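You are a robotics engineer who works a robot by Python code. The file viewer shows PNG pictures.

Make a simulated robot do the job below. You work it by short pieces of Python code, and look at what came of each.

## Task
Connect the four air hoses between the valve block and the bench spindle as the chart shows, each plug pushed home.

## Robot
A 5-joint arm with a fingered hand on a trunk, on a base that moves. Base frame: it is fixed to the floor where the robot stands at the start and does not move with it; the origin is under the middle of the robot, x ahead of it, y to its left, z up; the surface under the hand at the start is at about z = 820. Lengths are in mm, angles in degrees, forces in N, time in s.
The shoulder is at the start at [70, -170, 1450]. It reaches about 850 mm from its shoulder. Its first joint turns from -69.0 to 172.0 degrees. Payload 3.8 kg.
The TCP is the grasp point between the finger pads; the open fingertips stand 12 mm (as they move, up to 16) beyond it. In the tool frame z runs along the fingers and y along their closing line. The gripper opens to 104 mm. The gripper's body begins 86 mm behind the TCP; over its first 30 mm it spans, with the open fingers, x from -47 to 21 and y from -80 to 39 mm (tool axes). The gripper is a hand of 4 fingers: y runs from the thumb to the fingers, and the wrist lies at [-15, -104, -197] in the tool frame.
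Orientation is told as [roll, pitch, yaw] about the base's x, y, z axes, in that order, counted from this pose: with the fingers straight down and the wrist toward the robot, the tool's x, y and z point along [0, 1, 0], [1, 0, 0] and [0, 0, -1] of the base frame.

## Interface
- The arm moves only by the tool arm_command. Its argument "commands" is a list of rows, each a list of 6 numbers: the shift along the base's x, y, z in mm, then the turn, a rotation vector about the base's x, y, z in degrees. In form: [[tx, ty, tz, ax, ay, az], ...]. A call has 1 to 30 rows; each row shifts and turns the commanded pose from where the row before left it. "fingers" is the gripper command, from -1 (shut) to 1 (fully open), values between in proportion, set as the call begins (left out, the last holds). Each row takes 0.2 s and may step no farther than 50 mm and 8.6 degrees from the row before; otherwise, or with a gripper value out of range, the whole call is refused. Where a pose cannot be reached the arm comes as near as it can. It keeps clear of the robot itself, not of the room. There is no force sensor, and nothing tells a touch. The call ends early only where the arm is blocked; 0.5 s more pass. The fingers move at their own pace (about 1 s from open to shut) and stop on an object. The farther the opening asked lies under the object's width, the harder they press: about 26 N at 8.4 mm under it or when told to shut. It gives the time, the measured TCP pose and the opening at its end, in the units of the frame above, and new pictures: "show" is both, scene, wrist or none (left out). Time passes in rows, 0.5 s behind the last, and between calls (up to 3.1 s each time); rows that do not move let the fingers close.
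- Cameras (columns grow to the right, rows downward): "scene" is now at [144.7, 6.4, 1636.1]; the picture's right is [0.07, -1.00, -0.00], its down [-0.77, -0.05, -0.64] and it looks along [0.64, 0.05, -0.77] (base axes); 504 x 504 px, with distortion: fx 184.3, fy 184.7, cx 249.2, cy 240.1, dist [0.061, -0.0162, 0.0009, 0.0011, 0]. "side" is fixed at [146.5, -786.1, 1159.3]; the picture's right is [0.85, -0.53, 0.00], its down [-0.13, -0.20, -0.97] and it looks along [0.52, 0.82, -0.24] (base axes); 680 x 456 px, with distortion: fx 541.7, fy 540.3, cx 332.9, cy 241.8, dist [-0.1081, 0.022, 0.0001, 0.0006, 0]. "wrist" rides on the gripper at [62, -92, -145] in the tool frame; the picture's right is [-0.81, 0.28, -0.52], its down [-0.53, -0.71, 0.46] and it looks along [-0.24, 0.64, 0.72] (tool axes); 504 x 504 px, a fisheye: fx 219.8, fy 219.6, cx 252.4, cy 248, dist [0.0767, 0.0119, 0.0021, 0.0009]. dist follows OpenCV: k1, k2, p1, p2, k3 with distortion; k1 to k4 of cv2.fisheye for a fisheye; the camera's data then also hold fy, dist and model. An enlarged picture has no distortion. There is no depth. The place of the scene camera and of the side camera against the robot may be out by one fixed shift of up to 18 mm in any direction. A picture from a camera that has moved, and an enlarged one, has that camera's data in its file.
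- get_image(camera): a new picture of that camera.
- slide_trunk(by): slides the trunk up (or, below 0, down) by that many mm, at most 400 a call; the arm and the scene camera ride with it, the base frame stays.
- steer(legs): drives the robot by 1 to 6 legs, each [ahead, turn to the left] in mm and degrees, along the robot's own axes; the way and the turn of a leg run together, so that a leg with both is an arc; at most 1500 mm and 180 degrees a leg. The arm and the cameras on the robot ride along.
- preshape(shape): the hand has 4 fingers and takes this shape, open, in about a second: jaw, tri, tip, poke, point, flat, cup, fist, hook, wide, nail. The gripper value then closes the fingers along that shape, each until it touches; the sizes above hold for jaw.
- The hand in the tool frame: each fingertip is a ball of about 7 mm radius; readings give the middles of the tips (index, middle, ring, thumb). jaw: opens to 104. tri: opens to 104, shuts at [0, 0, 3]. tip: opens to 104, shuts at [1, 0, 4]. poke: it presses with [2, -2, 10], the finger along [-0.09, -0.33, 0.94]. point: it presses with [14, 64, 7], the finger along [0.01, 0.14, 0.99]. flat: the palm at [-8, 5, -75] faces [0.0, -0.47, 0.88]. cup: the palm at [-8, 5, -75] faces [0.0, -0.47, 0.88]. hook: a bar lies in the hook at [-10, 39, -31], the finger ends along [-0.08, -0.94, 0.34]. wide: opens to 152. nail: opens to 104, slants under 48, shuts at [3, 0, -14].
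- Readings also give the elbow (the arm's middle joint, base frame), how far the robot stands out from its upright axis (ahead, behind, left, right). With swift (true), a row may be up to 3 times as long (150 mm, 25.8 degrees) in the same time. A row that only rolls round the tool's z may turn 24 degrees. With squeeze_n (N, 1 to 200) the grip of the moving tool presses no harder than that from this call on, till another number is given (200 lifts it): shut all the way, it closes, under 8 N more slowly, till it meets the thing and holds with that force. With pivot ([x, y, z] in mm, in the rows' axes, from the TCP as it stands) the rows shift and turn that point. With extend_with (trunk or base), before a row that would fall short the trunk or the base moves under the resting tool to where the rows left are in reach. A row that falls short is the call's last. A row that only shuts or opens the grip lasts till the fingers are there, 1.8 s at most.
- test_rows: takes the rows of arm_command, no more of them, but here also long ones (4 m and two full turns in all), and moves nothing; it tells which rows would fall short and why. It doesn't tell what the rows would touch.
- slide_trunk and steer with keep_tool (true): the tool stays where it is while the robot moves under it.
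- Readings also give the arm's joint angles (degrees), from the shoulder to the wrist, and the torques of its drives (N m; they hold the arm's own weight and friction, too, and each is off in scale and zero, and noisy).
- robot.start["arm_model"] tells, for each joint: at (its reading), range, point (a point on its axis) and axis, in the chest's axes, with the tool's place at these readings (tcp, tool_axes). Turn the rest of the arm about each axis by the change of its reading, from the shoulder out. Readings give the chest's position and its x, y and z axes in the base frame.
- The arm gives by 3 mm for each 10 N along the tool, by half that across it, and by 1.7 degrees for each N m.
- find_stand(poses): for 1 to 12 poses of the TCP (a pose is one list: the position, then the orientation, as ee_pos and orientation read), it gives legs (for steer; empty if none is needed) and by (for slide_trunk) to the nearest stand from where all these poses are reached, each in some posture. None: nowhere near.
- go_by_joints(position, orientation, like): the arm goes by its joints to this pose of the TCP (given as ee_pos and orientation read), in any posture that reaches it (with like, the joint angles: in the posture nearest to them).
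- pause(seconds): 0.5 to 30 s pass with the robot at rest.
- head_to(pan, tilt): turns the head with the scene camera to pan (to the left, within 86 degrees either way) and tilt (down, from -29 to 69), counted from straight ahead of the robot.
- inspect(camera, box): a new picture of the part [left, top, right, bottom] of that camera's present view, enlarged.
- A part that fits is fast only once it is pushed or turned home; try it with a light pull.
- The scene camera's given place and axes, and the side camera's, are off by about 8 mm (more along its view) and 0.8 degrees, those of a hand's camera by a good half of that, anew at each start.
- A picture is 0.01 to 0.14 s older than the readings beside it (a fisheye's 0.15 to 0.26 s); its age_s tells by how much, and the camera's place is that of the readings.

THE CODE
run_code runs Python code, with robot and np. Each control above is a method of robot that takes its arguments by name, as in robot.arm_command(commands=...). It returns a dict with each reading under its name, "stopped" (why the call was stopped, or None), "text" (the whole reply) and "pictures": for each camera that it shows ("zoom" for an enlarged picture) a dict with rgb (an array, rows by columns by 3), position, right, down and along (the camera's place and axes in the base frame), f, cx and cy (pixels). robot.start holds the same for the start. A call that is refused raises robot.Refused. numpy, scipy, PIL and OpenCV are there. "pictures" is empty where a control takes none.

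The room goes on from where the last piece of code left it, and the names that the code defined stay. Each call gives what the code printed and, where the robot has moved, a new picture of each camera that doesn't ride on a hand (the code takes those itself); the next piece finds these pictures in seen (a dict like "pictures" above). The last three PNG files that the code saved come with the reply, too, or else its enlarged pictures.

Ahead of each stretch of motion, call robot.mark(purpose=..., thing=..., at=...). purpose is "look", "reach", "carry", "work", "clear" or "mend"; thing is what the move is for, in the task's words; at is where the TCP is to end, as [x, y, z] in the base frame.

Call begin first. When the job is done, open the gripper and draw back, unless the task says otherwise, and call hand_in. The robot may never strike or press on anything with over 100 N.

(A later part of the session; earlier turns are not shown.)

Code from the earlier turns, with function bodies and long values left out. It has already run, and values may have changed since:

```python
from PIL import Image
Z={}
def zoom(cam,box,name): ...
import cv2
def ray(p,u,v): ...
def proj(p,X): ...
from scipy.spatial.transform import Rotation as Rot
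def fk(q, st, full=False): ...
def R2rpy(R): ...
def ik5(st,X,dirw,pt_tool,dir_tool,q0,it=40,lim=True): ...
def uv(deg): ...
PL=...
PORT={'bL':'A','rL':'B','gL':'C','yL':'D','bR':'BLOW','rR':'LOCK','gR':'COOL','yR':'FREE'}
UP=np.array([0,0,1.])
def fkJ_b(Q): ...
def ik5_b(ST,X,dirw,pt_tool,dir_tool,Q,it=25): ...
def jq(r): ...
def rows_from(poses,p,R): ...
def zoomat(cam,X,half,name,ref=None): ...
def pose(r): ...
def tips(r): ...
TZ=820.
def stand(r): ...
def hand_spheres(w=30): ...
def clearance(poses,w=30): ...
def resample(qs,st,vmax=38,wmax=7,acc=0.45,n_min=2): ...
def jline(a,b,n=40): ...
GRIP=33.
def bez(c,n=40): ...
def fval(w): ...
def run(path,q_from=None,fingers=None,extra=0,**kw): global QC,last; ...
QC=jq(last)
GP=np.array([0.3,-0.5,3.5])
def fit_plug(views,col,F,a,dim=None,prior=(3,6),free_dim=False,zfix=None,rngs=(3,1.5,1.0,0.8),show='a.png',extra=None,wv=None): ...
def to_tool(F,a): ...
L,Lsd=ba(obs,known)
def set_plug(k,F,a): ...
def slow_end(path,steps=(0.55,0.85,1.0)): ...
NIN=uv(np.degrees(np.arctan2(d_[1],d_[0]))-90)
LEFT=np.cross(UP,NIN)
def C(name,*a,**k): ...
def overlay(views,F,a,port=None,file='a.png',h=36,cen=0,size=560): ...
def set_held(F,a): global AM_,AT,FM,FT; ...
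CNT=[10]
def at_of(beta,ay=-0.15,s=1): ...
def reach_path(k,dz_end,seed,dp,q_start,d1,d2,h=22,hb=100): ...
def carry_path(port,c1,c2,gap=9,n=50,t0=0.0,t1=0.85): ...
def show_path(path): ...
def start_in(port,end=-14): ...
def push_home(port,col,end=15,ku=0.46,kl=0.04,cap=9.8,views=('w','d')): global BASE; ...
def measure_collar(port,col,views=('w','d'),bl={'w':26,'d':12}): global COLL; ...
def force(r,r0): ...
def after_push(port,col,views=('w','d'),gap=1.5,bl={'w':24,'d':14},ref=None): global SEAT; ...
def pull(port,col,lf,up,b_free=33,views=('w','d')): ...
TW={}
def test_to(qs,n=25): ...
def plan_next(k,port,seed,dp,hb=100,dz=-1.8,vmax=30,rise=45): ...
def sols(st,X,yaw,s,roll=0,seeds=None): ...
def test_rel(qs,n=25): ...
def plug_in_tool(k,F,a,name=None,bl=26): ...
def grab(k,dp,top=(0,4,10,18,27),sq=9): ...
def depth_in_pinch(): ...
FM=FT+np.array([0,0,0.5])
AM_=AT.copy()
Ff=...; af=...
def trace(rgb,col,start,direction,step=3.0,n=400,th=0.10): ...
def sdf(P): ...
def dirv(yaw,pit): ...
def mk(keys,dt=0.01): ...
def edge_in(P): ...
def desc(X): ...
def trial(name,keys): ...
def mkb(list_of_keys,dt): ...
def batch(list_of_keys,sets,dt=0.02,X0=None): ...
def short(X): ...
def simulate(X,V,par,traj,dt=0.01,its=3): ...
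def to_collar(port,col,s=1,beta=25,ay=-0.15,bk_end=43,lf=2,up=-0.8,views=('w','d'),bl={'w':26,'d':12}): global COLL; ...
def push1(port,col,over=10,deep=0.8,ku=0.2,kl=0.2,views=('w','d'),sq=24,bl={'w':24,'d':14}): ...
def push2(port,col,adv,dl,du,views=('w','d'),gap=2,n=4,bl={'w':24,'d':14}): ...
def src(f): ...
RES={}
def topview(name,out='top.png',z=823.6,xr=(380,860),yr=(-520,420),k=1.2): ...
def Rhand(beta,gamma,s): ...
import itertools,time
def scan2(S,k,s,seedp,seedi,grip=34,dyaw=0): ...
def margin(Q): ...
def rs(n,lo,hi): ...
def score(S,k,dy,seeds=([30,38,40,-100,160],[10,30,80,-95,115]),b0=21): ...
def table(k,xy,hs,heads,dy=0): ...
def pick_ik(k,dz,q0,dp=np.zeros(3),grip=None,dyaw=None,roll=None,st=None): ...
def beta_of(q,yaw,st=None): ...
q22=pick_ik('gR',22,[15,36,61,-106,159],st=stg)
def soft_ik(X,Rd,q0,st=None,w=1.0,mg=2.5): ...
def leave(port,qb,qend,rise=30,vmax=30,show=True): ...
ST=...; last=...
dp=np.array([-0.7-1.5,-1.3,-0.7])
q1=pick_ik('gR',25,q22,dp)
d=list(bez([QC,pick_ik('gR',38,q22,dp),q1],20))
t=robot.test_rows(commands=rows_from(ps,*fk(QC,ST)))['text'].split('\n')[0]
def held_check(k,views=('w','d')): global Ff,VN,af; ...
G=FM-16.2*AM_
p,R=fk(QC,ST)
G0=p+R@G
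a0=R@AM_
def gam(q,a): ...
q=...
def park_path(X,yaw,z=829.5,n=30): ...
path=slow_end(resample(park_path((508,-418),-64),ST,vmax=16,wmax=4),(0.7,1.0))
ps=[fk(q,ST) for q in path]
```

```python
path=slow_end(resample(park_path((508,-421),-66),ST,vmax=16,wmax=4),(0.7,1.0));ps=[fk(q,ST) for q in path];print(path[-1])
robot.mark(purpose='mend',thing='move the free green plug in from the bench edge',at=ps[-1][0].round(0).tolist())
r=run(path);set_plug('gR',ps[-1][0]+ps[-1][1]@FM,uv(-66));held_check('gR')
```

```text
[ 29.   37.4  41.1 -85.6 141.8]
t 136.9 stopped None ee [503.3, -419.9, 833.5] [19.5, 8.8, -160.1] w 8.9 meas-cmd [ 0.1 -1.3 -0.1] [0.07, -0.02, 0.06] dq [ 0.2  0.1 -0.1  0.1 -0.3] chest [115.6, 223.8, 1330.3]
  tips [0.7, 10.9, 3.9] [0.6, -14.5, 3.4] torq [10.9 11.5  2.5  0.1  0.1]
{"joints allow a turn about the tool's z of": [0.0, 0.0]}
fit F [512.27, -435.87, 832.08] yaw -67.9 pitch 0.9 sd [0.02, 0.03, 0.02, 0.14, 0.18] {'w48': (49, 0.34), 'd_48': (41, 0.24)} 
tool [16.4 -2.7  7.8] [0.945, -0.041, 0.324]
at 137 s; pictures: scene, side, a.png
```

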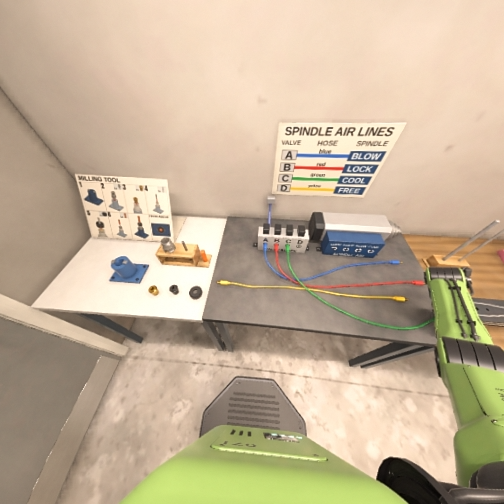

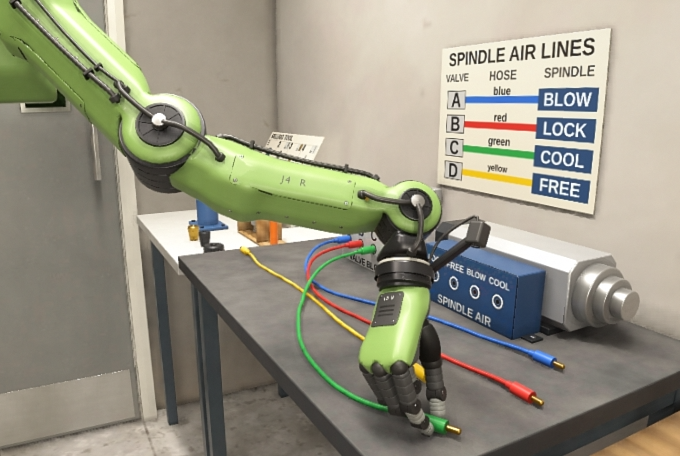

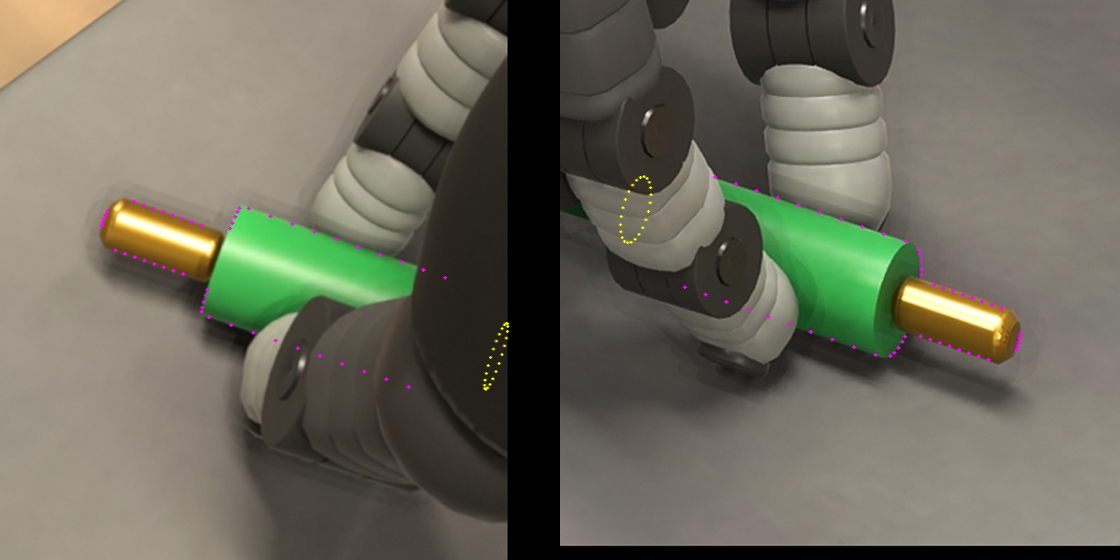

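```python
def scan3(S,k,roll=0,dyaw=0,grip=33,seedp=[30,38,45,-105,160],seedi=[5,30,100,-100,115]):
    tip,yaw=PL[k];a=uv(yaw);X=np.array(tip)-grip*a;y=uv(yaw-90+dyaw)*np.cos(np.radians(roll))-UP*np.sin(np.radians(roll))
    Q,n,R=ik5_b(S,X,y,GP,np.array([0,1.,0]),seedp,30)
    at=np.einsum('nji,j->ni',R,a);beta=np.degrees(np.arctan2(at[:,2],at[:,0]));beta[n>0.2]=np.nan
    b=np.radians(np.nan_to_num(beta,nan=22))
    Q2,n2,R2=ik5_b(S,L[PORT[k]]-25*NIN,NIN,GP,np.c_[np.cos(b),0*b,np.sin(b)],seedi,22)
    y=R2[:,:,1];g=np.degrees(np.arctan2(-y[:,2],-(y@LEFT)));g[n2>0.2]=np.nan
    Q3,n3,R3=ik5_b(S,L[PORT[k]]-44*NIN,NIN,GP,at_of(25),Q2,12)
    return Q,beta,Q2,g,Q3,n3
def cost3(S,k,rolls=(-2,0,2,4),gmax=22):
    out=[]
    for ro in rolls:
        Q,b,Q2,g,Q3,n3=scan3(S,k,ro)
        m=np.min([(margin(Q)-[0,0,22,0,0]).min(1),(margin(Q2)-[0,0,12,0,0]).min(1),np.where(n3<0.2,margin(Q3).min(1),-5)],0)
        c=((b-20)/4)**2+(np.maximum(0,np.abs(g-5)-5)/(gmax/2))**2+(np.maximum(0,7-m)/3)**2+((ro-0.7)/2.5)**2
        out.append(np.c_[np.nan_to_num(c,nan=1e3),b,g,m,np.full(len(b),ro)])
    out=np.array(out);return out[out[:,:,0].argmin(0),np.arange(len(S))]
S=rs(6000,[230,90,0,1260],[285,200,18,1360]);cb=cost3(S,'bR');cr=cost3(S,'rR')
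for nm,c in (('both',cb[:,0]+cr[:,0]),('blue',cb[:,0]),('red',cr[:,0])):
    print(nm)
    for i in np.argsort(c)[:6]: print('  ',S[i].round(0),cb[i].round(1),cr[i].round(1))
```

```text
both
   [ 284.  141.    4. 1300.] [ 2.3 16.9  7.2  8.7  4. ] [14.9 30.7 23.1  0.2 -2. ]
   [ 280.  125.    4. 1321.] [ 7.1 12.9  9.9  2.6  4. ] [11.1 27.7 25.   0.8 -2. ]
   [ 277.  151.    5. 1285.] [ 2.3 17.1  4.6  8.7  4. ] [16.7 32.3 21.1  0.3 -2. ]
   [ 282.  172.    5. 1271.] [ 3.  15.6  1.6  7.6  4. ] [16.2 32.9 18.1  1.  -2. ]
   [ 274.  116.    4. 1319.] [ 9.1 11.8 11.1  1.7  4. ] [10.1 26.7 25.9  1.  -2. ]
   [ 273.  151.    5. 1281.] [ 4.6 13.6  4.9  5.2  4. ] [14.6 30.7 20.7  0.  -2. ]
blue
   [ 271.  144.   11. 1284.] [ 0.1 20.1  0.7  7.7  0. ] [1000.     nan   13.9    0.    -2. ]
   [ 281.  143.   10. 1294.] [ 0.1 19.7  2.3  8.5  0. ] [1000.     nan   15.4    0.    -2. ]
   [ 271.  127.   11. 1302.] [ 0.1 19.6  4.   6.7  0. ] [1000.     nan   17.1    0.    -2. ]
   [ 255.  111.   12. 1294.] [ 0.1 19.8  4.4  6.5  0. ] [1000.     nan   17.7    0.    -2. ]
   [ 277.  129.    9. 1297.] [ 0.2 18.8  4.6  6.9  0. ] [1000.     nan   17.9    0.    -2. ]
   [ 279.  138.    9. 1289.] [ 0.2 18.7  3.1  6.5  0. ] [1000.     nan   16.5    0.    -2. ]
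red
   [ 274.  199.    2. 1280.] [1000.     nan    3.3    2.5   -2. ] [ 0.3 19.6 14.5  8.1  0. ]
   [ 267.  193.    2. 1273.] [1000.     nan    3.5    1.4   -2. ] [ 0.3 20.8 15.   6.7  0. ]
   [ 282.  197.    1. 1295.] [1000.     nan    4.2    4.7   -2. ] [ 0.4 20.9 15.4  9.6  0. ]
   [ 257.  184.    3. 1282.] [1000.     nan    4.5    3.3   -2. ] [ 0.4 19.1 15.6  6.7  0. ]
   [ 272.  192.    3. 1294.] [1000.     nan    4.1    5.2   -2. ] [ 0.4 21.2 15.3  8.5  0. ]
   [ 256.  185.    3. 1272.] [1000.     nan    4.2    1.3   -2. ] [ 0.4 19.1 15.5  6.2  0. ]
at 137 s; pictures: none, as the robot has not moved
```

```python
S1=np.array([277,152,10.5,1282.])
for ro in (0,2,4):
  for dz in (-2,22,45):
    try:
        q=pick_ik('bR',dz,[30,38,45,-105,160],st=S1,roll=ro);print(ro,dz,q.round(0),'beta %.0f'%beta_of(q,PL['bR'][1],S1),clearance([fk(q,S1)],28))
    except AssertionError as e: print(ro,dz,e)
q=pick_ik('bR',-2,[30,38,45,-105,160],st=S1,roll=1);p,R=fk(q,S1);H=hand_spheres(28);Pw=H[:,:3]@R.T+p;print(Pw[-5:])
zoom('side',[410,190,670,364],'d_sp')
im=Z['d_sp']['rgb'].copy();cam=C('d_sp')
for c,r_ in zip(Pw,H[:,3]):
    u=proj(cam,c)[0];cv2.circle(im,(int(u[0]),int(u[1])),int(r_*cam['f']/((c-cam['position'])@cam['along'])),(0,255,0),1)
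for (a_,b_) in (([0,-486,821],[62,-262,919]),([58,-640,821],[175,-225,962])):
    cs=np.array(list(itertools.product(*zip(a_,b_))),float);W=L['A']*[1,1,0]+cs[:,:1]*NIN+cs[:,1:2]*LEFT+cs[:,2:]*UP;u=proj(cam,W)
    for i in range(8):
        for j in range(i):
            if bin(i^j).count('1')==1: cv2.line(im,tuple(u[i].astype(int).tolist()),tuple(u[j].astype(int).tolist()),(255,0,0),1)
Image.fromarray(im).save('a.png')
```

```text
0 -2 [  37.   39.   32. -107.  163.] beta 21 {'spin': (-17.2, 0, 16), 'body': (-29.6, 0, 18), 'table': (-1.6, 0, 0)}
0 22 [  33.   40.   43. -113.  165.] beta 24 {'spin': (2.4, 0, 16), 'body': (-15.6, 0, 18), 'table': (22.3, 0, 0)}
0 45 (np.float64(20.111709222598684), array([  30.8,   41.2,   49.8, -115. ,  165.6]))
2 -2 [  32.   39.   41. -108.  168.] beta 26 {'spin': (-22.1, 0, 16), 'body': (-24.5, 0, 18), 'table': (-1.9, 0, 1)}
2 22 [  29.   40.   48. -114.  169.] beta 28 {'spin': (-1.3, 0, 16), 'body': (-15.0, 0, 18), 'table': (22.0, 0, 1)}
2 45 (np.float64(20.34300013890945), array([  28. ,   41.1,   54.1, -115. ,  169.1]))
4 -2 [  29.   39.   46. -109.  172.] beta 29 {'spin': (-25.6, 0, 16), 'body': (-19.4, 0, 18), 'table': (-2.7, 0, 1)}
4 22 (np.float64(1.0945352022594046), array([  26.7,   39.8,   52.4, -113.6,  172. ]))
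4 45 (np.float64(19.049215172873485), array([  25.7,   41. ,   57.6, -115. ,  172. ]))
[[ 769.4 -313.5  925. ]
 [ 774.4 -336.4  935.1]
 [ 803.7 -307.7  963.5]
 [ 825.7 -380.9  988.4]
 [ 836.9 -289.4 1005.3]]
d_sp 2.46 times; it has an f, cx and cy of its own 1334.7 -190.5 136.2 (455, 680, 3)
at 137 s; pictures: d_sp.png, a.png
```

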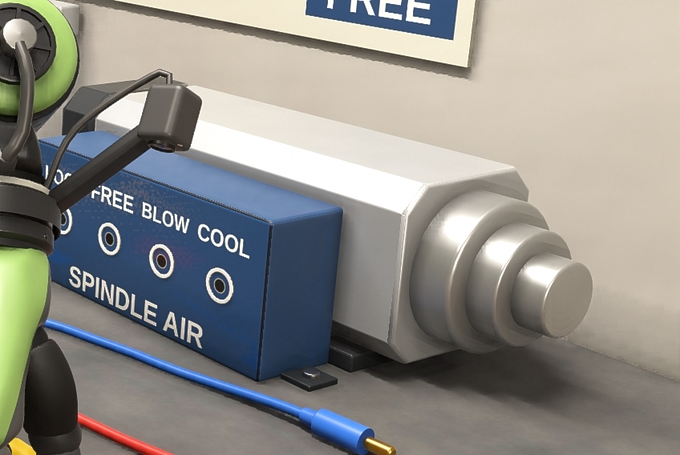

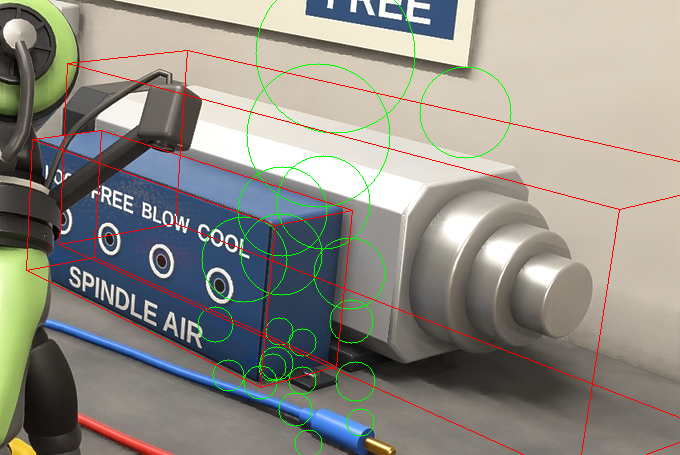

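```python
def onplane(cam,u,v,n,d0):
    o,d=ray(cam,u,v);X=o+d*((d0-(o-L['A'])@n)/(d@n));q=X-L['A'];return np.array([q@NIN,q@LEFT,X[2]])
cam=C('d_sp')
print('block front corner',onplane(cam,272,223,NIN,0),onplane(cam,260,380,NIN,0))
vb=onplane(cam,272,223,NIN,0)[1];print('block back',onplane(cam,342,207,LEFT,vb),onplane(cam,328,364,LEFT,vb))
ub=onplane(cam,342,207,LEFT,vb)[0];e1=onplane(cam,405,215,NIN,ub);print(e1,onplane(cam,392,348,NIN,ub))
for px in ((428,186),(516,168),(529,186),(408,363)): print(px,onplane(cam,*px,LEFT,e1[1]))
uc=(onplane(cam,428,186,LEFT,e1[1])[0]+onplane(cam,516,168,LEFT,e1[1])[0])/2;print('nose',onplane(cam,567,300,NIN,uc))
```

```text
block front corner [  -0.  -483.5  919.9] [  -0.  -484.9  825. ]
block back [  55.8 -483.5  921.4] [  57.4 -483.5  822.7]
[  55.8 -525.9  928.3] [  55.8 -527.2  849.8]
(428, 186) [  72.2 -525.9  942.8]
(516, 168) [ 147.9 -525.9  943.6]
(529, 186) [ 162.3 -525.9  930.7]
(408, 363) [  72.8 -525.9  836.7]
nose [ 110.  -589.7  890.3]
at 137 s; pictures: none, as the robot has not moved
```

```python
def _box(c,a,b):
    d=np.maximum(np.array(a)-c,c-np.array(b));return np.linalg.norm(np.maximum(d,0),axis=1)+np.minimum(d.max(1),0)
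def _env(P):
    P=np.atleast_2d(P);q=P-L['A'];u=q@NIN;v=q@LEFT;z=P[:,2];c=np.c_[u,v,z]
    B={'valve':([0,-186,800],[62,36,919]),'sol':([3,-168,900],[52,18,950]),'spin':([0,-485,800],[58,-262,921]),
       'wall':([195,-2000,0],[400,2000,2500]),'table':([-345,-660,760],[200,1000,TZ]),'rack':([-60,245,800],[70,470,950]),'tab':([12,-506,800],[45,-484,828])}
    out={k:_box(c,a,b) for k,(a,b) in B.items()}
    du,dz=np.abs(u-110),np.abs(z-890)
    out['body']=np.maximum(_box(c,[56,-528,836],[164,-225,945]),(du+dz-93)/np.sqrt(2))
    rr=np.hypot(du,dz);out['nose']=np.min([np.hypot(np.maximum(rr-r_,0),np.maximum(ve-v,0)) for r_,ve in ((48,-552),(35,-572),(22,-592))],0)+np.where(v>-500,100,0)
    return out
def clr_b(Q,S,w=28):
    H=hand_spheres(w);p,R,_,_=fkJ_b(Q);B=Rot.from_euler('z',S[:,2:3],degrees=True).as_matrix();p=np.einsum('nij,nj->ni',B,p)+S[:,[0,1,3]];R=B@R
    P=(np.einsum('nij,kj->nki',R,H[:,:3])+p[:,None]).reshape(-1,3);e=_env(P);e.pop('table')
    return (np.min(list(e.values()),0).reshape(len(Q),-1)-H[:,3]).min(1)
S=rs(12000,[200,-80,-10,1220],[290,200,25,1420])
for ro in (0,2.5):
    Q,b,Q2,g,Q3,n3=scan3(S,'bR',ro,grip=31,seedp=[45,33,28,-105,155]);cl=clr_b(Q,S)
    m=np.min([(margin(Q)-[0,0,15,0,0]).min(1),margin(Q2).min(1),np.where(n3<0.2,margin(Q3).min(1),-5)],0)
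    ok=np.isfinite(b)&np.isfinite(g)&(m>0);print(ro,ok.sum())
    for i in np.where(ok)[0][np.argsort(-(np.minimum(cl,12)+np.minimum(m,6))[ok])][:10]: print('  ',S[i].round(0),'b %.0f g %.0f m %.1f clr %.0f'%(b[i],g[i],m[i],cl[i]),Q[i].round(0),Q2[i].round(0))
```

```text
0 316
   [ 285.  -67.   -6. 1364.] b -4 g 39 m 6.4 clr 1 [  46.    8.   23. -107.  165.] [  16.   -2.   90. -108.   87.]
   [ 281.  -70.   -7. 1350.] b -5 g 40 m 3.9 clr 2 [  46.    7.   27. -111.  164.] [  17.   -3.   90. -111.   86.]
   [ 272.  -66.   -8. 1337.] b -6 g 40 m 1.8 clr 4 [  51.    7.   19. -108.  163.] [  21.   -3.   88. -113.   84.]
   [ 280.  -62.   -3. 1372.] b -0 g 36 m 5.1 clr 0 [  44.   11.   25. -106.  167.] [  12.    1.   93. -106.   92.]
   [ 260.   11.    4. 1336.] b 7 g 23 m 6.8 clr -1 [  44.   22.   27. -108.  165.] [  10.   14.  102. -108.  100.]
   [ 287.   73.    2. 1327.] b 8 g 17 m 7.1 clr -1 [  42.   26.   30. -108.  160.] [   6.   21.  106. -108.   99.]
   [ 286.  -11.   -1. 1358.] b 4 g 29 m 5.1 clr -0 [  40.   17.   33. -110.  165.] [   9.    8.  100. -106.   95.]
   [ 278.   75.    3. 1318.] b 7 g 16 m 5.5 clr -1 [  45.   28.   26. -107.  159.] [   7.   22.  106. -110.   99.]
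   [ 289.   96.    4. 1322.] b 9 g 13 m 8.3 clr -2 [  43.   30.   27. -106.  159.] [   3.   25.  108. -107.  102.]
   [ 285.   93.    3. 1313.] b 9 g 13 m 6.5 clr -2 [  42.   29.   30. -109.  159.] [   4.   25.  108. -108.  101.]
2.5 470
   [ 272.  -47.   -5. 1354.] b -1 g 36 m 6.3 clr 7 [  45.   10.   29. -108.  165.] [  16.    1.   91. -109.   88.]
   [ 287.  -18.   -6. 1362.] b -1 g 34 m 7.0 clr 7 [  44.   12.   27. -106.  162.] [  15.    3.   92. -108.   87.]
   [ 286.  -39.   -6. 1363.] b -1 g 36 m 6.6 clr 7 [  42.   10.   32. -108.  164.] [  14.    1.   92. -108.   87.]
   [ 278.  -56.   -6. 1362.] b -2 g 38 m 6.6 clr 7 [  43.    9.   31. -108.  165.] [  15.   -1.   91. -108.   88.]
   [ 290.  -52.   -6. 1388.] b -2 g 37 m 6.3 clr 7 [  44.   10.   23. -102.  165.] [  13.    0.   89. -103.   88.]
   [ 287.    2.   -5. 1353.] b 0 g 31 m 6.5 clr 7 [  43.   15.   30. -108.  161.] [  14.    6.   95. -109.   89.]
   [ 284.   29.   -3. 1347.] b 2 g 27 m 6.5 clr 7 [  45.   18.   26. -105.  160.] [  13.   10.   97. -109.   90.]
   [ 277.  -32.   -2. 1379.] b 2 g 32 m 6.1 clr 7 [  44.   14.   24. -102.  166.] [  11.    5.   93. -103.   93.]
   [ 287.  -48.   -8. 1371.] b -4 g 38 m 6.4 clr 7 [  46.    9.   23. -104.  163.] [  16.   -1.   88. -107.   85.]
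   [ 283.   57.   -2. 1335.] b 3 g 23 m 6.1 clr 7 [  46.   22.   25. -105.  159.] [  12.   15.  100. -109.   92.]
at 137 s; pictures: none, as the robot has not moved
```

```python
print(tips(last)[[0,3]])
S=rs(12000,[200,-20,-12,1220],[290,220,20,1420])
for ro in (5,7.5):
    Q,b,Q2,g,Q3,n3=scan3(S,'bR',ro,grip=32,seedp=[40,33,38,-105,158]);cl=clr_b(Q,S)
    m=np.min([(margin(Q)-[0,0,22,0,0]).min(1),margin(Q2).min(1),np.where(n3<0.2,margin(Q3).min(1),-5)],0)
    ok=np.isfinite(b)&np.isfinite(g)&(m>0)&(g<22);print(ro,ok.sum())
    for i in np.where(ok)[0][np.argsort(-(np.minimum(cl,14)+np.minimum(m,6)+0.1*b)[ok])][:8]: print('  ',S[i].round(0),'b %.0f g %.0f m %.1f clr %.0f'%(b[i],g[i],m[i],cl[i]),Q[i].round(0),Q2[i].round(0),{k:v for k,v in clearance([fk(Q[i],S[i])],28).items() if v[0]<25 and k!='table'})
# how well do my hand spheres cover the real hand?
zoom('side',[290,190,580,456],'d_h')
p,R=pose(last);H=hand_spheres(12);Pw=H[:,:3]@R.T+p;im=Z['d_h']['rgb'].copy();cam=C('d_h')
for c,r_ in zip(Pw,H[:,3]):
    u=proj(cam,c)[0];cv2.circle(im,(int(u[0]),int(u[1])),int(r_*cam['f']/((c-cam['position'])@cam['along'])),(255,0,255),1)
Image.fromarray(cv2.resize(im,None,fx=1.6,fy=1.6)).save('a.png')
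```

```text
[[ 494.3 -425.2  828.4]
 [ 517.8 -416.5  832.7]]
5 492
   [ 290.   79.   -3. 1336.] b 7 g 21 m 9.4 clr 12 [  41.   23.   33. -105.  160.] [   9.   17.  102. -106.   94.] {'spin': (12.3, 0, 16), 'body': (12.6, 0, 18)}
   [ 282.   89.   -3. 1303.] b 5 g 20 m 3.2 clr 13 [  44.   24.   35. -110.  157.] [  14.   17.  102. -112.   90.] {'spin': (15.4, 0, 16), 'body': (13.0, 0, 18)}
   [ 281.  103.   -3. 1298.] b 5 g 18 m 3.0 clr 13 [  46.   26.   32. -108.  156.] [  14.   19.  103. -112.   91.] {'spin': (15.2, 0, 16), 'body': (13.0, 0, 18)}
   [ 254.   73.    1. 1299.] b 7 g 19 m 3.8 clr 12 [  46.   25.   31. -108.  160.] [  15.   19.  101. -111.   95.] {'spin': (12.1, 0, 16), 'body': (12.6, 0, 18)}
   [ 249.   47.    2. 1313.] b 8 g 21 m 6.1 clr 10 [  44.   23.   33. -109.  163.] [  13.   17.  101. -109.   97.] {'spin': (9.6, 0, 16), 'body': (12.2, 0, 18)}
   [ 289.  137.   -2. 1282.] b 7 g 13 m 2.9 clr 12 [  46.   30.   31. -108.  153.] [  12.   25.  106. -112.   92.] {'spin': (12.5, 0, 16), 'body': (12.6, 0, 18)}
   [ 275.   72.   -2. 1308.] b 7 g 21 m 3.8 clr 11 [  42.   23.   39. -111.  160.] [  12.   17.  104. -110.   94.] {'spin': (11.2, 0, 16), 'body': (12.4, 0, 18)}
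   [ 246.   70.    1. 1296.] b 6 g 19 m 2.3 clr 13 [  49.   26.   26. -106.  159.] [  16.   19.  100. -112.   94.] {'spin': (13.8, 0, 16), 'body': (12.8, 0, 18)}
7.5 613
   [ 289.   92.   -5. 1331.] b 6 g 22 m 8.2 clr 16 [  43.   22.   32. -103.  157.] [  12.   16.   99. -106.   90.] {'spin': (15.7, 0, 16), 'body': (19.5, 0, 18)}
   [ 281.  113.   -4. 1308.] b 6 g 18 m 5.6 clr 15 [  46.   25.   30. -104.  155.] [  14.   19.  100. -109.   90.] {'spin': (15.4, 0, 16), 'body': (19.4, 0, 18)}
   [ 256.   67.   -1. 1323.] b 7 g 22 m 5.5 clr 13 [  46.   23.   30. -103.  161.] [  14.   16.   98. -107.   93.] {'spin': (13.4, 0, 16), 'body': (19.1, 0, 18)}
   [ 261.   74.   -2. 1304.] b 8 g 21 m 5.2 clr 12 [  43.   23.   38. -109.  161.] [  15.   16.  101. -110.   93.] {'spin': (11.8, 0, 16), 'body': (18.9, 0, 18)}
   [ 250.   83.   -1. 1289.] b 7 g 20 m 3.0 clr 14 [  47.   25.   32. -108.  159.] [  18.   18.   99. -112.   92.] {'spin': (13.8, 0, 16), 'body': (19.2, 0, 18)}
   [ 285.   90.   -2. 1347.] b 8 g 20 m 6.1 clr 10 [  42.   24.   30. -100.  160.] [   9.   18.  100. -102.   95.] {'spin': (10.3, 0, 16), 'body': (18.6, 0, 18)}
   [ 278.   90.   -3. 1311.] b 8 g 20 m 6.6 clr 10 [  41.   24.   39. -108.  160.] [  12.   17.  103. -108.   93.] {'spin': (10.3, 0, 16), 'body': (18.6, 0, 18)}
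   [ 256.   78.   -2. 1311.] b 5 g 21 m 2.3 clr 16 [  48.   24.   26. -103.  158.] [  17.   16.   97. -110.   91.] {'spin': (16.5, 0, 16), 'body': (19.6, 0, 18)}
d_h 1.65 times; it has an f, cx and cy of its own 892.3 164.4 87.5 (455, 680, 3)
at 137 s; pictures: d_h.png, a.png
```

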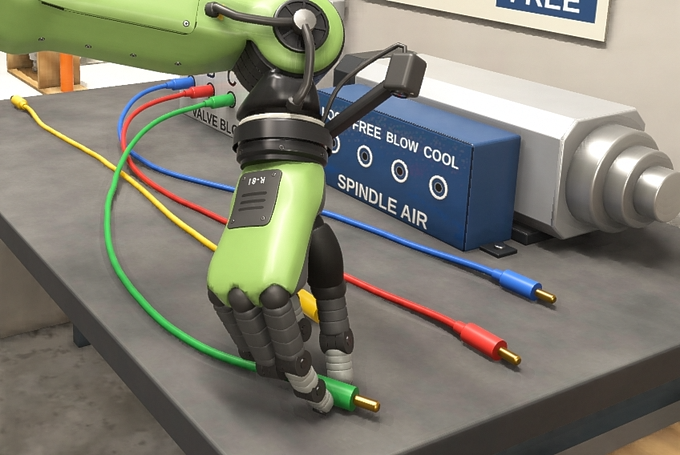

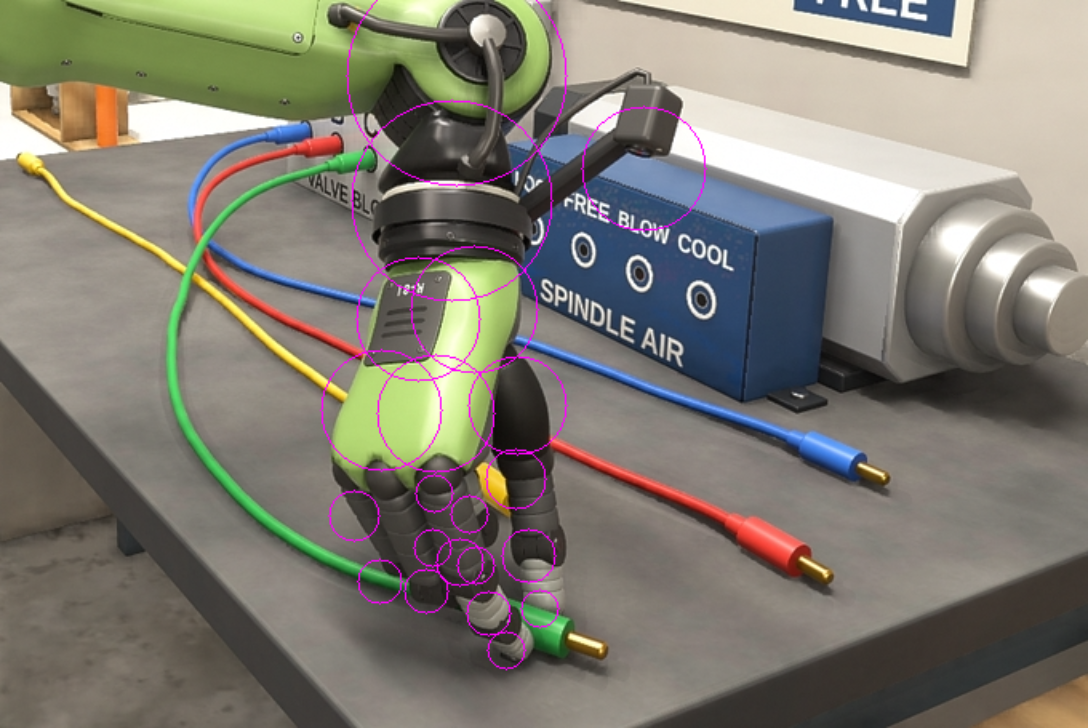

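```python
S=rs(12000,[250,70,-5,1280],[288,170,6,1360])
Q,b,Q2,g,Q3,n3=scan3(S,'bR',4.5,grip=32,seedp=[40,28,36,-105,158]);cl=clr_b(Q,S)
m=np.min([(margin(Q)-[0,0,22,0,0]).min(1),margin(Q2).min(1),np.where(n3<0.2,margin(Q3).min(1),-5)],0)
Qr,br,Qr2,gr,Qr3,nr3=scan3(S,'rR',0.5);mr=np.min([(margin(Qr)-[0,0,22,0,0]).min(1),margin(Qr2).min(1),np.where(nr3<0.2,margin(Qr3).min(1),-5)],0)
c=np.nan_to_num((np.maximum(0,8-cl)/3)**2+(np.maximum(0,7-m)/3)**2+(np.maximum(0,7-mr)/3)**2+((br-19)/4)**2+(np.maximum(0,gr-15)/10)**2+((b-11)/6)**2+0*g,nan=1e3)
for i in np.argsort(c)[:10]: print(S[i].round(0),'%.1f'%c[i],'blue b %.0f g %.0f m %.1f clr %.0f'%(b[i],g[i],m[i],cl[i]),Q[i].round(0),Q2[i].round(0),'red b %.0f g %.0f m %.1f'%(br[i],gr[i],mr[i]),Qr[i].round(0),Qr2[i].round(0))
i=np.argmin(c);print(clearance([fk(Q2[i],S[i])],12),clearance([fk(Qr2[i],S[i])],12),clearance([fk(Qr[i],S[i])],28))
```

```text
[ 287.   94.   -0. 1337.] 8.1 blue b 9 g 17 m 4.9 clr 8 [  42.   26.   29. -102.  160.] [   6.   21.  103. -104.   97.] red b 23 g 30 m 1.1 [  20.   31.   57. -114.  171.] [ -1.  10. 112. -94. 109.]
[ 284.   71.   -0. 1346.] 8.7 blue b 8 g 20 m 5.7 clr 10 [  42.   24.   30. -103.  161.] [   8.   17.  101. -104.   96.] red b 21 g 33 m 0.6 [  21.   28.   58. -114.  171.] [  1.   7. 110. -94. 107.]
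[ 286.  111.    0. 1321.] 8.7 blue b 9 g 15 m 5.4 clr 8 [  43.   28.   29. -104.  158.] [   7.   23.  104. -105.   97.] red b 25 g 28 m 0.6 [  21.   33.   58. -114.  170.] [ -1.  13. 115. -96. 110.]
[ 287.   75.   -1. 1347.] 8.9 blue b 7 g 20 m 4.2 clr 11 [  43.   23.   28. -102.  160.] [   8.   17.  101. -104.   95.] red b 20 g 33 m 0.9 [  21.   28.   58. -114.  170.] [  1.   7. 109. -94. 106.]
[ 282.   90.    0. 1335.] 9.4 blue b 8 g 17 m 3.1 clr 9 [  44.   26.   27. -102.  160.] [   8.   20.  102. -104.   97.] red b 23 g 31 m 1.0 [  21.   30.   57. -114.  171.] [  0.  10. 112. -94. 109.]
[ 288.  111.    1. 1326.] 9.5 blue b 10 g 14 m 6.9 clr 5 [  42.   28.   31. -104.  160.] [   5.   23.  105. -104.   99.] red b 25 g 28 m 0.9 [  20.   33.   58. -114.  171.] [ -2.  13. 115. -94. 112.]
[ 288.  109.    1. 1326.] 9.5 blue b 10 g 15 m 7.2 clr 5 [  41.   28.   31. -104.  160.] [   5.   23.  105. -104.   99.] red b 25 g 29 m 0.8 [  20.   32.   58. -114.  171.] [ -2.  13. 115. -94. 112.]
[ 282.   95.    0. 1331.] 9.6 blue b 8 g 17 m 3.4 clr 9 [  44.   26.   27. -102.  159.] [   8.   21.  103. -105.   97.] red b 23 g 30 m 0.7 [  21.   31.   57. -114.  171.] [  0.  11. 112. -95. 109.]
[ 281.   96.    1. 1331.] 9.7 blue b 9 g 16 m 3.3 clr 8 [  44.   27.   27. -102.  160.] [   7.   21.  103. -104.   98.] red b 24 g 30 m 0.8 [  21.   31.   57. -114.  171.] [ -0.  11. 113. -94. 110.]
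[ 282.   77.   -0. 1340.] 9.7 blue b 7 g 19 m 3.9 clr 11 [  43.   24.   28. -102.  160.] [   8.   18.  101. -105.   96.] red b 21 g 32 m 0.4 [  21.   29.   58. -115.  171.] [  1.   8. 110. -95. 107.]
{'spin': (17.3, 0, 3), 'table': (39.4, 0, 1)} {'spin': (17.5, 0, 0), 'table': (36.3, 0, 1)} {'spin': (32.0, 0, 18), 'table': (0.5, 0, 0), 'body': (53.5, 0, 20)}
at 137 s; pictures: none, as the robot has not moved
```

```python
def table3(k,xy,hs,heads,ro,seedp=[40,28,36,-105,158],grip=32):
    S=np.array([[*xy,a,h] for h in hs for a in heads],float);Q,b,Q2,g,Q3,n3=scan3(S,k,ro,grip=grip,seedp=seedp);cl=clr_b(Q,S)
    m=np.min([margin(Q).min(1),margin(Q2).min(1),np.where(n3<0.2,margin(Q3).min(1),-5)],0)
    print(k,xy,'roll',ro,'headings',list(heads),' beta/gamma/margin/q4/clr')
    for i,h in enumerate(hs): print('  ',h,' '.join('%3.0f/%3.0f/%3.0f/%3.0f/%3.0f |'%(b[j],g[j],m[j],Q[j,2],cl[j]) if np.isfinite(b[j]) else '         -          |' for j in range(i*len(heads),(i+1)*len(heads))))
for xy in ((283,125),(283,145)):
    table3('bR',xy,(1280,1295,1310,1331),range(-2,5),5)
    table3('rR',xy,(1310,1331,1350),range(-5,3),0.5)
```

```text
bR (283, 125) roll 5 headings [-2, -1, 0, 1, 2, 3, 4]  beta/gamma/margin/q4/clr
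   1280   6/ 15/  2/ 33/ 13 |   9/ 13/  4/ 38/  8 |  12/ 12/  3/ 41/  3 |  14/ 11/  2/ 44/ -2 |  16/ 10/  2/ 46/ -6 |  18/  9/  1/ 48/-10 |  20/  9/  1/ 50/-13 |
   1295          -          |   7/ 14/  5/ 29/ 12 |  10/ 13/  7/ 35/  6 |  13/ 12/  6/ 39/  1 |  15/ 11/  5/ 41/ -4 |  17/ 10/  5/ 44/ -8 |  19/  9/  4/ 46/-11 |
   1310          -          |          -          |          -          |  11/ 12/ 10/ 31/  5 |  13/ 11/ 10/ 35/ -1 |  16/ 11/  9/ 38/ -5 |  18/ 10/  7/ 41/ -9 |
   1331          -          |          -          |          -          |          -          |          -          |  11/ 11/ 13/ 22/  3 |  15/ 11/  9/ 29/ -4 |
rR (283, 125) roll 0.5 headings [-5, -4, -3, -2, -1, 0, 1, 2]  beta/gamma/margin/q4/clr
   1310  14/ 29/  2/ 48/ 53 |  16/ 28/  2/ 50/ 48 |  18/ 28/  1/ 52/ 43 |  20/ 27/  1/ 53/ 39 |  22/ 27/  1/ 55/ 34 |  24/ 26/  1/ 56/ 30 |  26/ 26/  1/ 57/ 26 |  28/ 26/  0/ 58/ 23 |
   1331  12/ 29/  7/ 39/ 58 |  14/ 28/  7/ 42/ 52 |  17/ 28/  6/ 45/ 47 |  19/ 27/  6/ 47/ 43 |  21/ 27/  6/ 48/ 38 |  23/ 27/  5/ 50/ 34 |  25/ 26/  3/ 51/ 30 |  26/ 26/  1/ 52/ 26 |
   1350          -          |  11/ 28/ 13/ 31/ 59 |  14/ 28/ 12/ 35/ 53 |  16/ 27/ 10/ 38/ 47 |  19/ 27/  8/ 41/ 43 |  21/ 27/  6/ 43/ 38 |  23/ 26/  4/ 44/ 34 |  25/ 26/  2/ 46/ 30 |
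bR (283, 145) roll 5 headings [-2, -1, 0, 1, 2, 3, 4]  beta/gamma/margin/q4/clr
   1280          -          |          -          |   7/ 10/  4/ 27/ 11 |  12/  9/  7/ 35/  3 |  14/  8/  6/ 39/ -3 |  17/  7/  5/ 42/ -7 |  19/  6/  5/ 44/-12 |
   1295          -          |          -          |          -          |          -          |  12/  9/ 10/ 31/  2 |  15/  8/  9/ 36/ -4 |  18/  7/  8/ 39/ -9 |
   1310          -          |          -          |          -          |          -          |          -          |          -          |  15/  7/ 11/ 31/ -5 |
   1331          -          |          -          |          -          |          -          |          -          |          -          |          -          |
rR (283, 145) roll 0.5 headings [-5, -4, -3, -2, -1, 0, 1, 2]  beta/gamma/margin/q4/clr
   1310  12/ 26/  6/ 38/ 58 |  14/ 26/  6/ 42/ 52 |  17/ 25/  5/ 45/ 46 |  19/ 25/  5/ 47/ 41 |  22/ 24/  4/ 49/ 36 |  24/ 24/  4/ 51/ 32 |  26/ 24/  4/ 52/ 27 |  28/ 24/  2/ 53/ 23 |
   1331          -          |  10/ 26/ 10/ 28/ 62 |  14/ 25/ 11/ 35/ 53 |  17/ 25/ 10/ 38/ 47 |  19/ 24/ 10/ 41/ 41 |  22/ 24/  7/ 43/ 36 |  24/ 24/  5/ 45/ 32 |  26/ 24/  3/ 46/ 27 |
   1350          -          |          -          |          -          |          -          |  15/ 24/ 13/ 29/ 50 |  19/ 24/ 10/ 33/ 43 |  21/ 24/  7/ 36/ 37 |  23/ 24/  5/ 38/ 33 |
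at 137 s; pictures: none, as the robot has not moved
```

```python
S1=np.array([283,125,-0.4,1290.]);TW['bR']=(0,5);GRIP=32.
q22=pick_ik('bR',22,[40,28,36,-105,158],st=S1);p,R=fk(q22,S1);qh=soft_ik(np.array([722,-390,875.]),R,q22,S1);p,R=fk(qh,S1);print(q22,qh,R2rpy(R),clearance([(p,R)],28),fk(qh,ST)[0])
p,R=fk(QC,ST);X=p+R@GP;q0=soft_ik(X+[0,0,1.0],R,QC);qa=soft_ik(X+[0,3,24],R,q0);qa2=soft_ik(X+[0,10,55],R,qa)
path=np.r_[[q0,q0],resample(jline(q0,qa,6)[:-1]+list(bez([qa,qa2,qh],40)),ST,vmax=30,wmax=7.5)];ps=[fk(q,ST) for q in path]
print([(p+R@GP).round(0).tolist() for p,R in ps],clearance(ps[2:],28))
t=robot.test_rows(commands=rows_from(ps,*fk(QC,ST)))['text'].split('\n')[0];print(t)
def legs_to(S):
    d=S[:2]-ST[:2];a=np.degrees(np.arctan2(d[1],d[0]));return [[0,float(a-ST[2])],[float(np.linalg.norm(d)),0],[0,float(S[2]-a)]]
print(legs_to(S1))
for hd in np.linspace(-30.7,-0.4,5): print(clearance([fk(qh,np.array([283,125,hd,ST[3]]))],28))
if t.startswith('every'):
    robot.mark(purpose='clear',thing='free green plug',at=ps[-1][0].round(0).tolist())
    r=run(path,fingers=fval(28))
    robot.mark(purpose='reach',thing='free plug of the blue hose',at=fk(qh,S1)[0].round(0).tolist())
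    r=robot.steer(legs=legs_to(S1));last=r;ST=stand(r);print(r['stopped'],r['time_s'],ST,r['robot x, y, heading'],fk(QC,ST)[0],r['ee_pos'],jq(r)-QC)
```

```text
[  40.5   29.9   43.9 -114.5  157.8] [  56.2   32.6   17.7 -112.5  154. ] [  2.   -0.9 172.9] {'spin': (47.5, 0, 10), 'table': (46.9, 0, 0), 'body': (44.4, 0, 18), 'nose': (56.8, 0, 2)} [ 529.8 -311.1  919.6]
[[505.0, -420.0, 832.0], [505.0, -420.0, 832.0], [505.0, -419.0, 840.0], [505.0, -415.0, 862.0], [508.0, -401.0, 875.0], [512.0, -385.0, 883.0], [518.0, -364.0, 891.0], [524.0, -339.0, 902.0], [528.0, -319.0, 912.0], [530.0, -312.0, 916.0]] {'table': (10.2, 0, 1)}
every row is in reach
[[0, -27.53835697820768], [194.19013878155604, 0], [0, 30.285451922883915]]
{}
{}
{}
{}
{'spin': (58.4, 0, 9), 'body': (58.8, 0, 2)}
t 139.7 stopped None ee [529.6, -313.5, 918.9] [1.9, -0.7, 170.3] w 28.4 meas-cmd [-0.2 -2.4 -0.7] [0.05, -0.18, 0.19] dq [ 0.   0.1 -0.1  0.3 -0.2] chest [116.0, 223.5, 1330.3]
  tips [0.0, 20.3, 4.2] [0.1, -22.0, 2.8] torq [15.   7.8  2.7 -0.3  0.1]
{"joints allow a turn about the tool's z of": [0.0, 0.0]}
None 144.3 [ 283.   124.8    0.1 1330.8] [285.3, 122.8, 0.1] [ 726.2 -386.3  919. ] [726.0, -388.4, 917.8] [ 0.   0.2 -0.3  0.3 -0.4]
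at 144 s; pictures: scene, side
```

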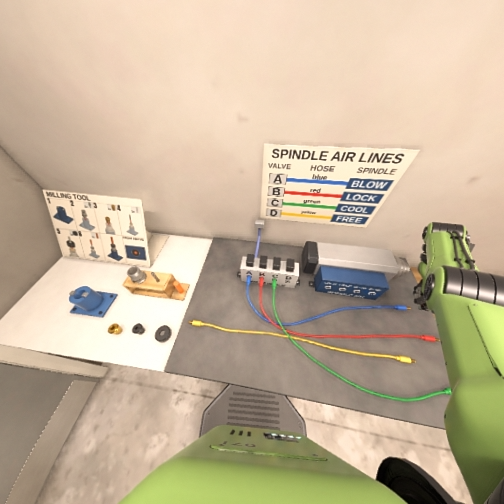

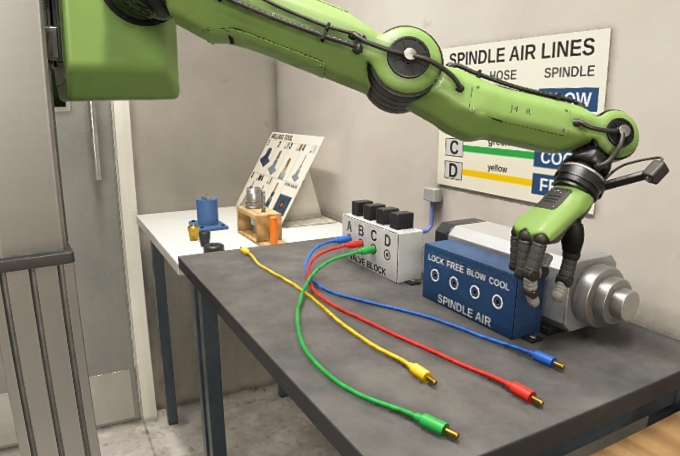

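```python
r=robot.slide_trunk(by=-35);last=r;ST=stand(r);print(r['time_s'],ST,fk(QC,ST)[0],r['ee_pos'],jq(r)-QC)
F,a=RES['bR']
zoomat('wrist',[F-8*a],55,'w_b2');zoomat('side',[F,F+UP*60],70,'d_b2')
Fw,aw,_=fit_plug({'w_b2':dict(body_len=10)},'b',F,a,prior=(4,8),zfix=828.4,show=None)
Fb,ab,_=fit_plug({'w_b2':dict(body_len=10),'d_b2':dict(body_len=27)},'b',F,a,prior=(4,8),show='a.png')
print(proj(C('d_b2'),tips(last)[[0,3]]),tips(last)[[0,3]])
```

```text
145.3 [ 283.   123.9    0.  1297.6] [ 725.8 -387.6  885.8] [725.6, -388.2, 884.7] [ 0.1  0.2 -0.7  0.8 -0.3]
w_b2 3.97 times;  873.7 [[272.6, 226.1]]
d_b2 4.52 times;  2451.0 [[322.2, 322.6], [344.2, 123.7]]
fit F [735.23, -405.04, 828.4] yaw -90.0 pitch 0.0 sd [0.04, 0.05, 0.05, 0.26, 0.11] {'w_b2': (51, 0.37)} 
fit F [735.53, -402.81, 829.39] yaw -89.6 pitch 0.1 sd [0.03, 0.06, 0.04, 0.21, 0.17] {'w_b2': (38, 0.72), 'd_b2': (51, 0.12)} 
[[218.6 154.7]
 [330.3 126.1]] [[ 705.4 -386.   880.8]
 [ 747.4 -390.9  881.6]]
at 145 s; pictures: scene, side, w_b2.png, d_b2.png, a.png
```

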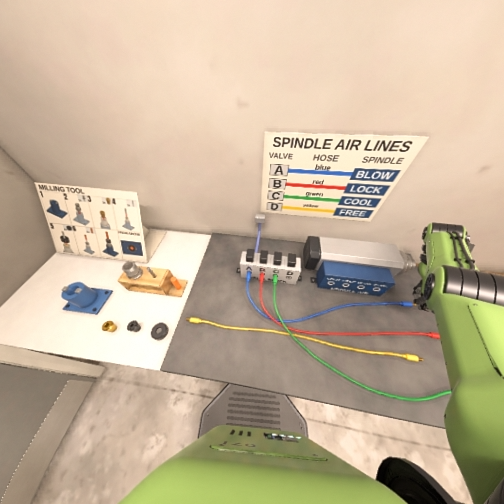

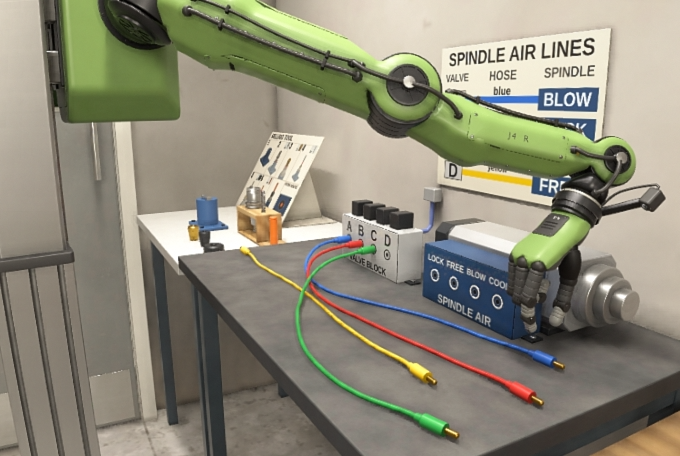

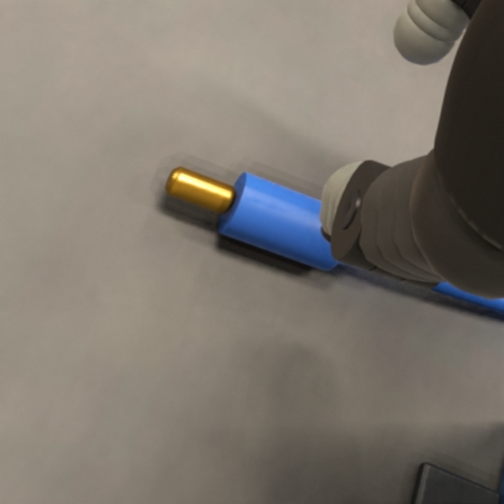

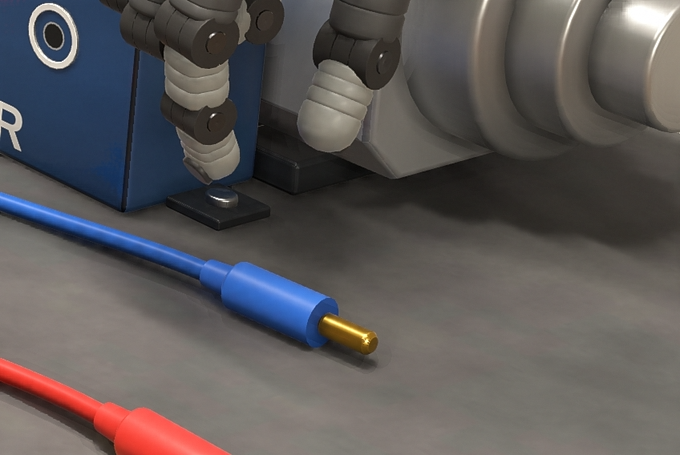

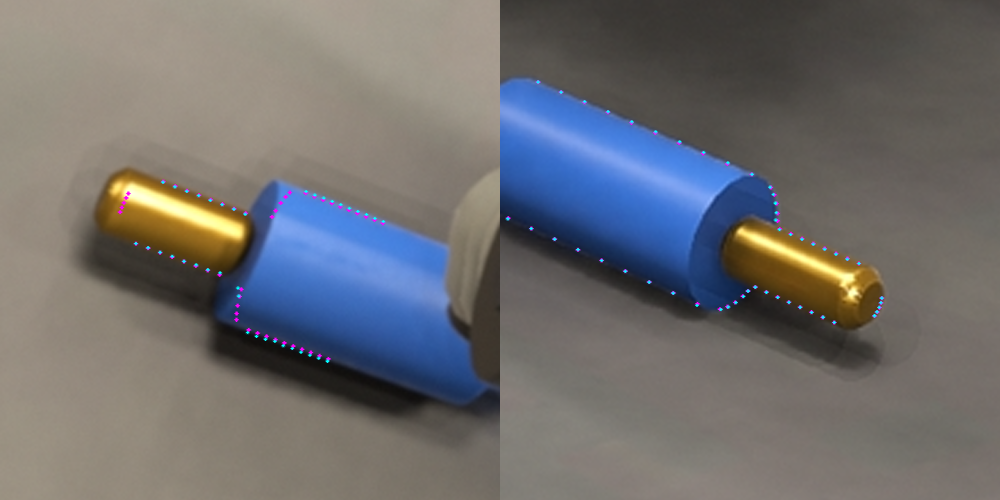

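```python
set_plug('bR',np.array([735.3,-404.7,828.4]),uv(-89.8));GRIP=32.5;TW['bR']=(0,5)
dp=np.array([0.0,-0.8,-1.0])
q1=pick_ik('bR',18,q22,dp);d=list(bez([QC,(QC+q1)/2+[0,0,0,0,0],q1],20));q=q1
for z in np.linspace(18,-1.5,10)[1:]: q=pick_ik('bR',z,q,dp);d.append(q)
path=slow_end(resample(d,ST,vmax=18,wmax=6),(0.7,1.0));ps=[fk(q,ST) for q in path]
print([(p+R@GP).round(0).tolist() for p,R in ps],path[-1],beta_of(path[-1],-90),clearance(ps,28))
t=robot.test_rows(commands=rows_from(ps,*fk(QC,ST)))['text'].split('\n')[0];print(t)
if t.startswith('every') and min(v[0] for k,v in clearance(ps,28).items() if k!='table')>4:
    robot.mark(purpose='reach',thing='free plug of the blue hose',at=ps[-1][0].round(0).tolist())
    r=run(path);zoomat('wrist',[np.array([735,-395,828.])],55,'w_b3');zoomat('side',[np.array([745,-385,885.])],120,'d_b3');print(tips(last)[[0,3]])
```

```text
[[728.0, -389.0, 879.0], [730.0, -391.0, 872.0], [733.0, -392.0, 862.0], [735.0, -390.0, 854.0], [735.0, -387.0, 844.0], [735.0, -387.0, 832.0], [735.0, -387.0, 829.0], [735.0, -387.0, 828.0]] [  42.1   29.5   35.  -107.4  158. ] 10.62153309292346 {'spin': (5.7, 7, 16), 'table': (-1.5, 7, 1), 'tab': (40.2, 7, 2), 'body': (12.0, 7, 18), 'nose': (30.3, 7, 18)}
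every row is in reach
t 147.2 stopped None ee [732.6, -386.5, 834.1] [10.7, 5.0, -179.6] w 29.4 meas-cmd [-1.8 -0.4  3.3] [-0.06, -0.0, 0.19] dq [-0.3  0.2  0.6 -0.3 -0.3] chest [282.2, 126.2, 1298.3]
  tips [0.0, 20.3, 4.2] [0.1, -22.0, 2.8] torq [11.1  5.2  1.7  0.8  0. ]
{"joints allow a turn about the tool's z of": [0.0, 0.0]}
w_b3 4.26 times;  936.3 [[260.6, 237.2]]
d_b3 2.64 times;  1432.5 [[328.0, 220.5]]
[[ 712.7 -387.4  828.2]
 [ 754.8 -387.   833.3]]
at 147 s; pictures: scene, side, w_b3.png, d_b3.png
```

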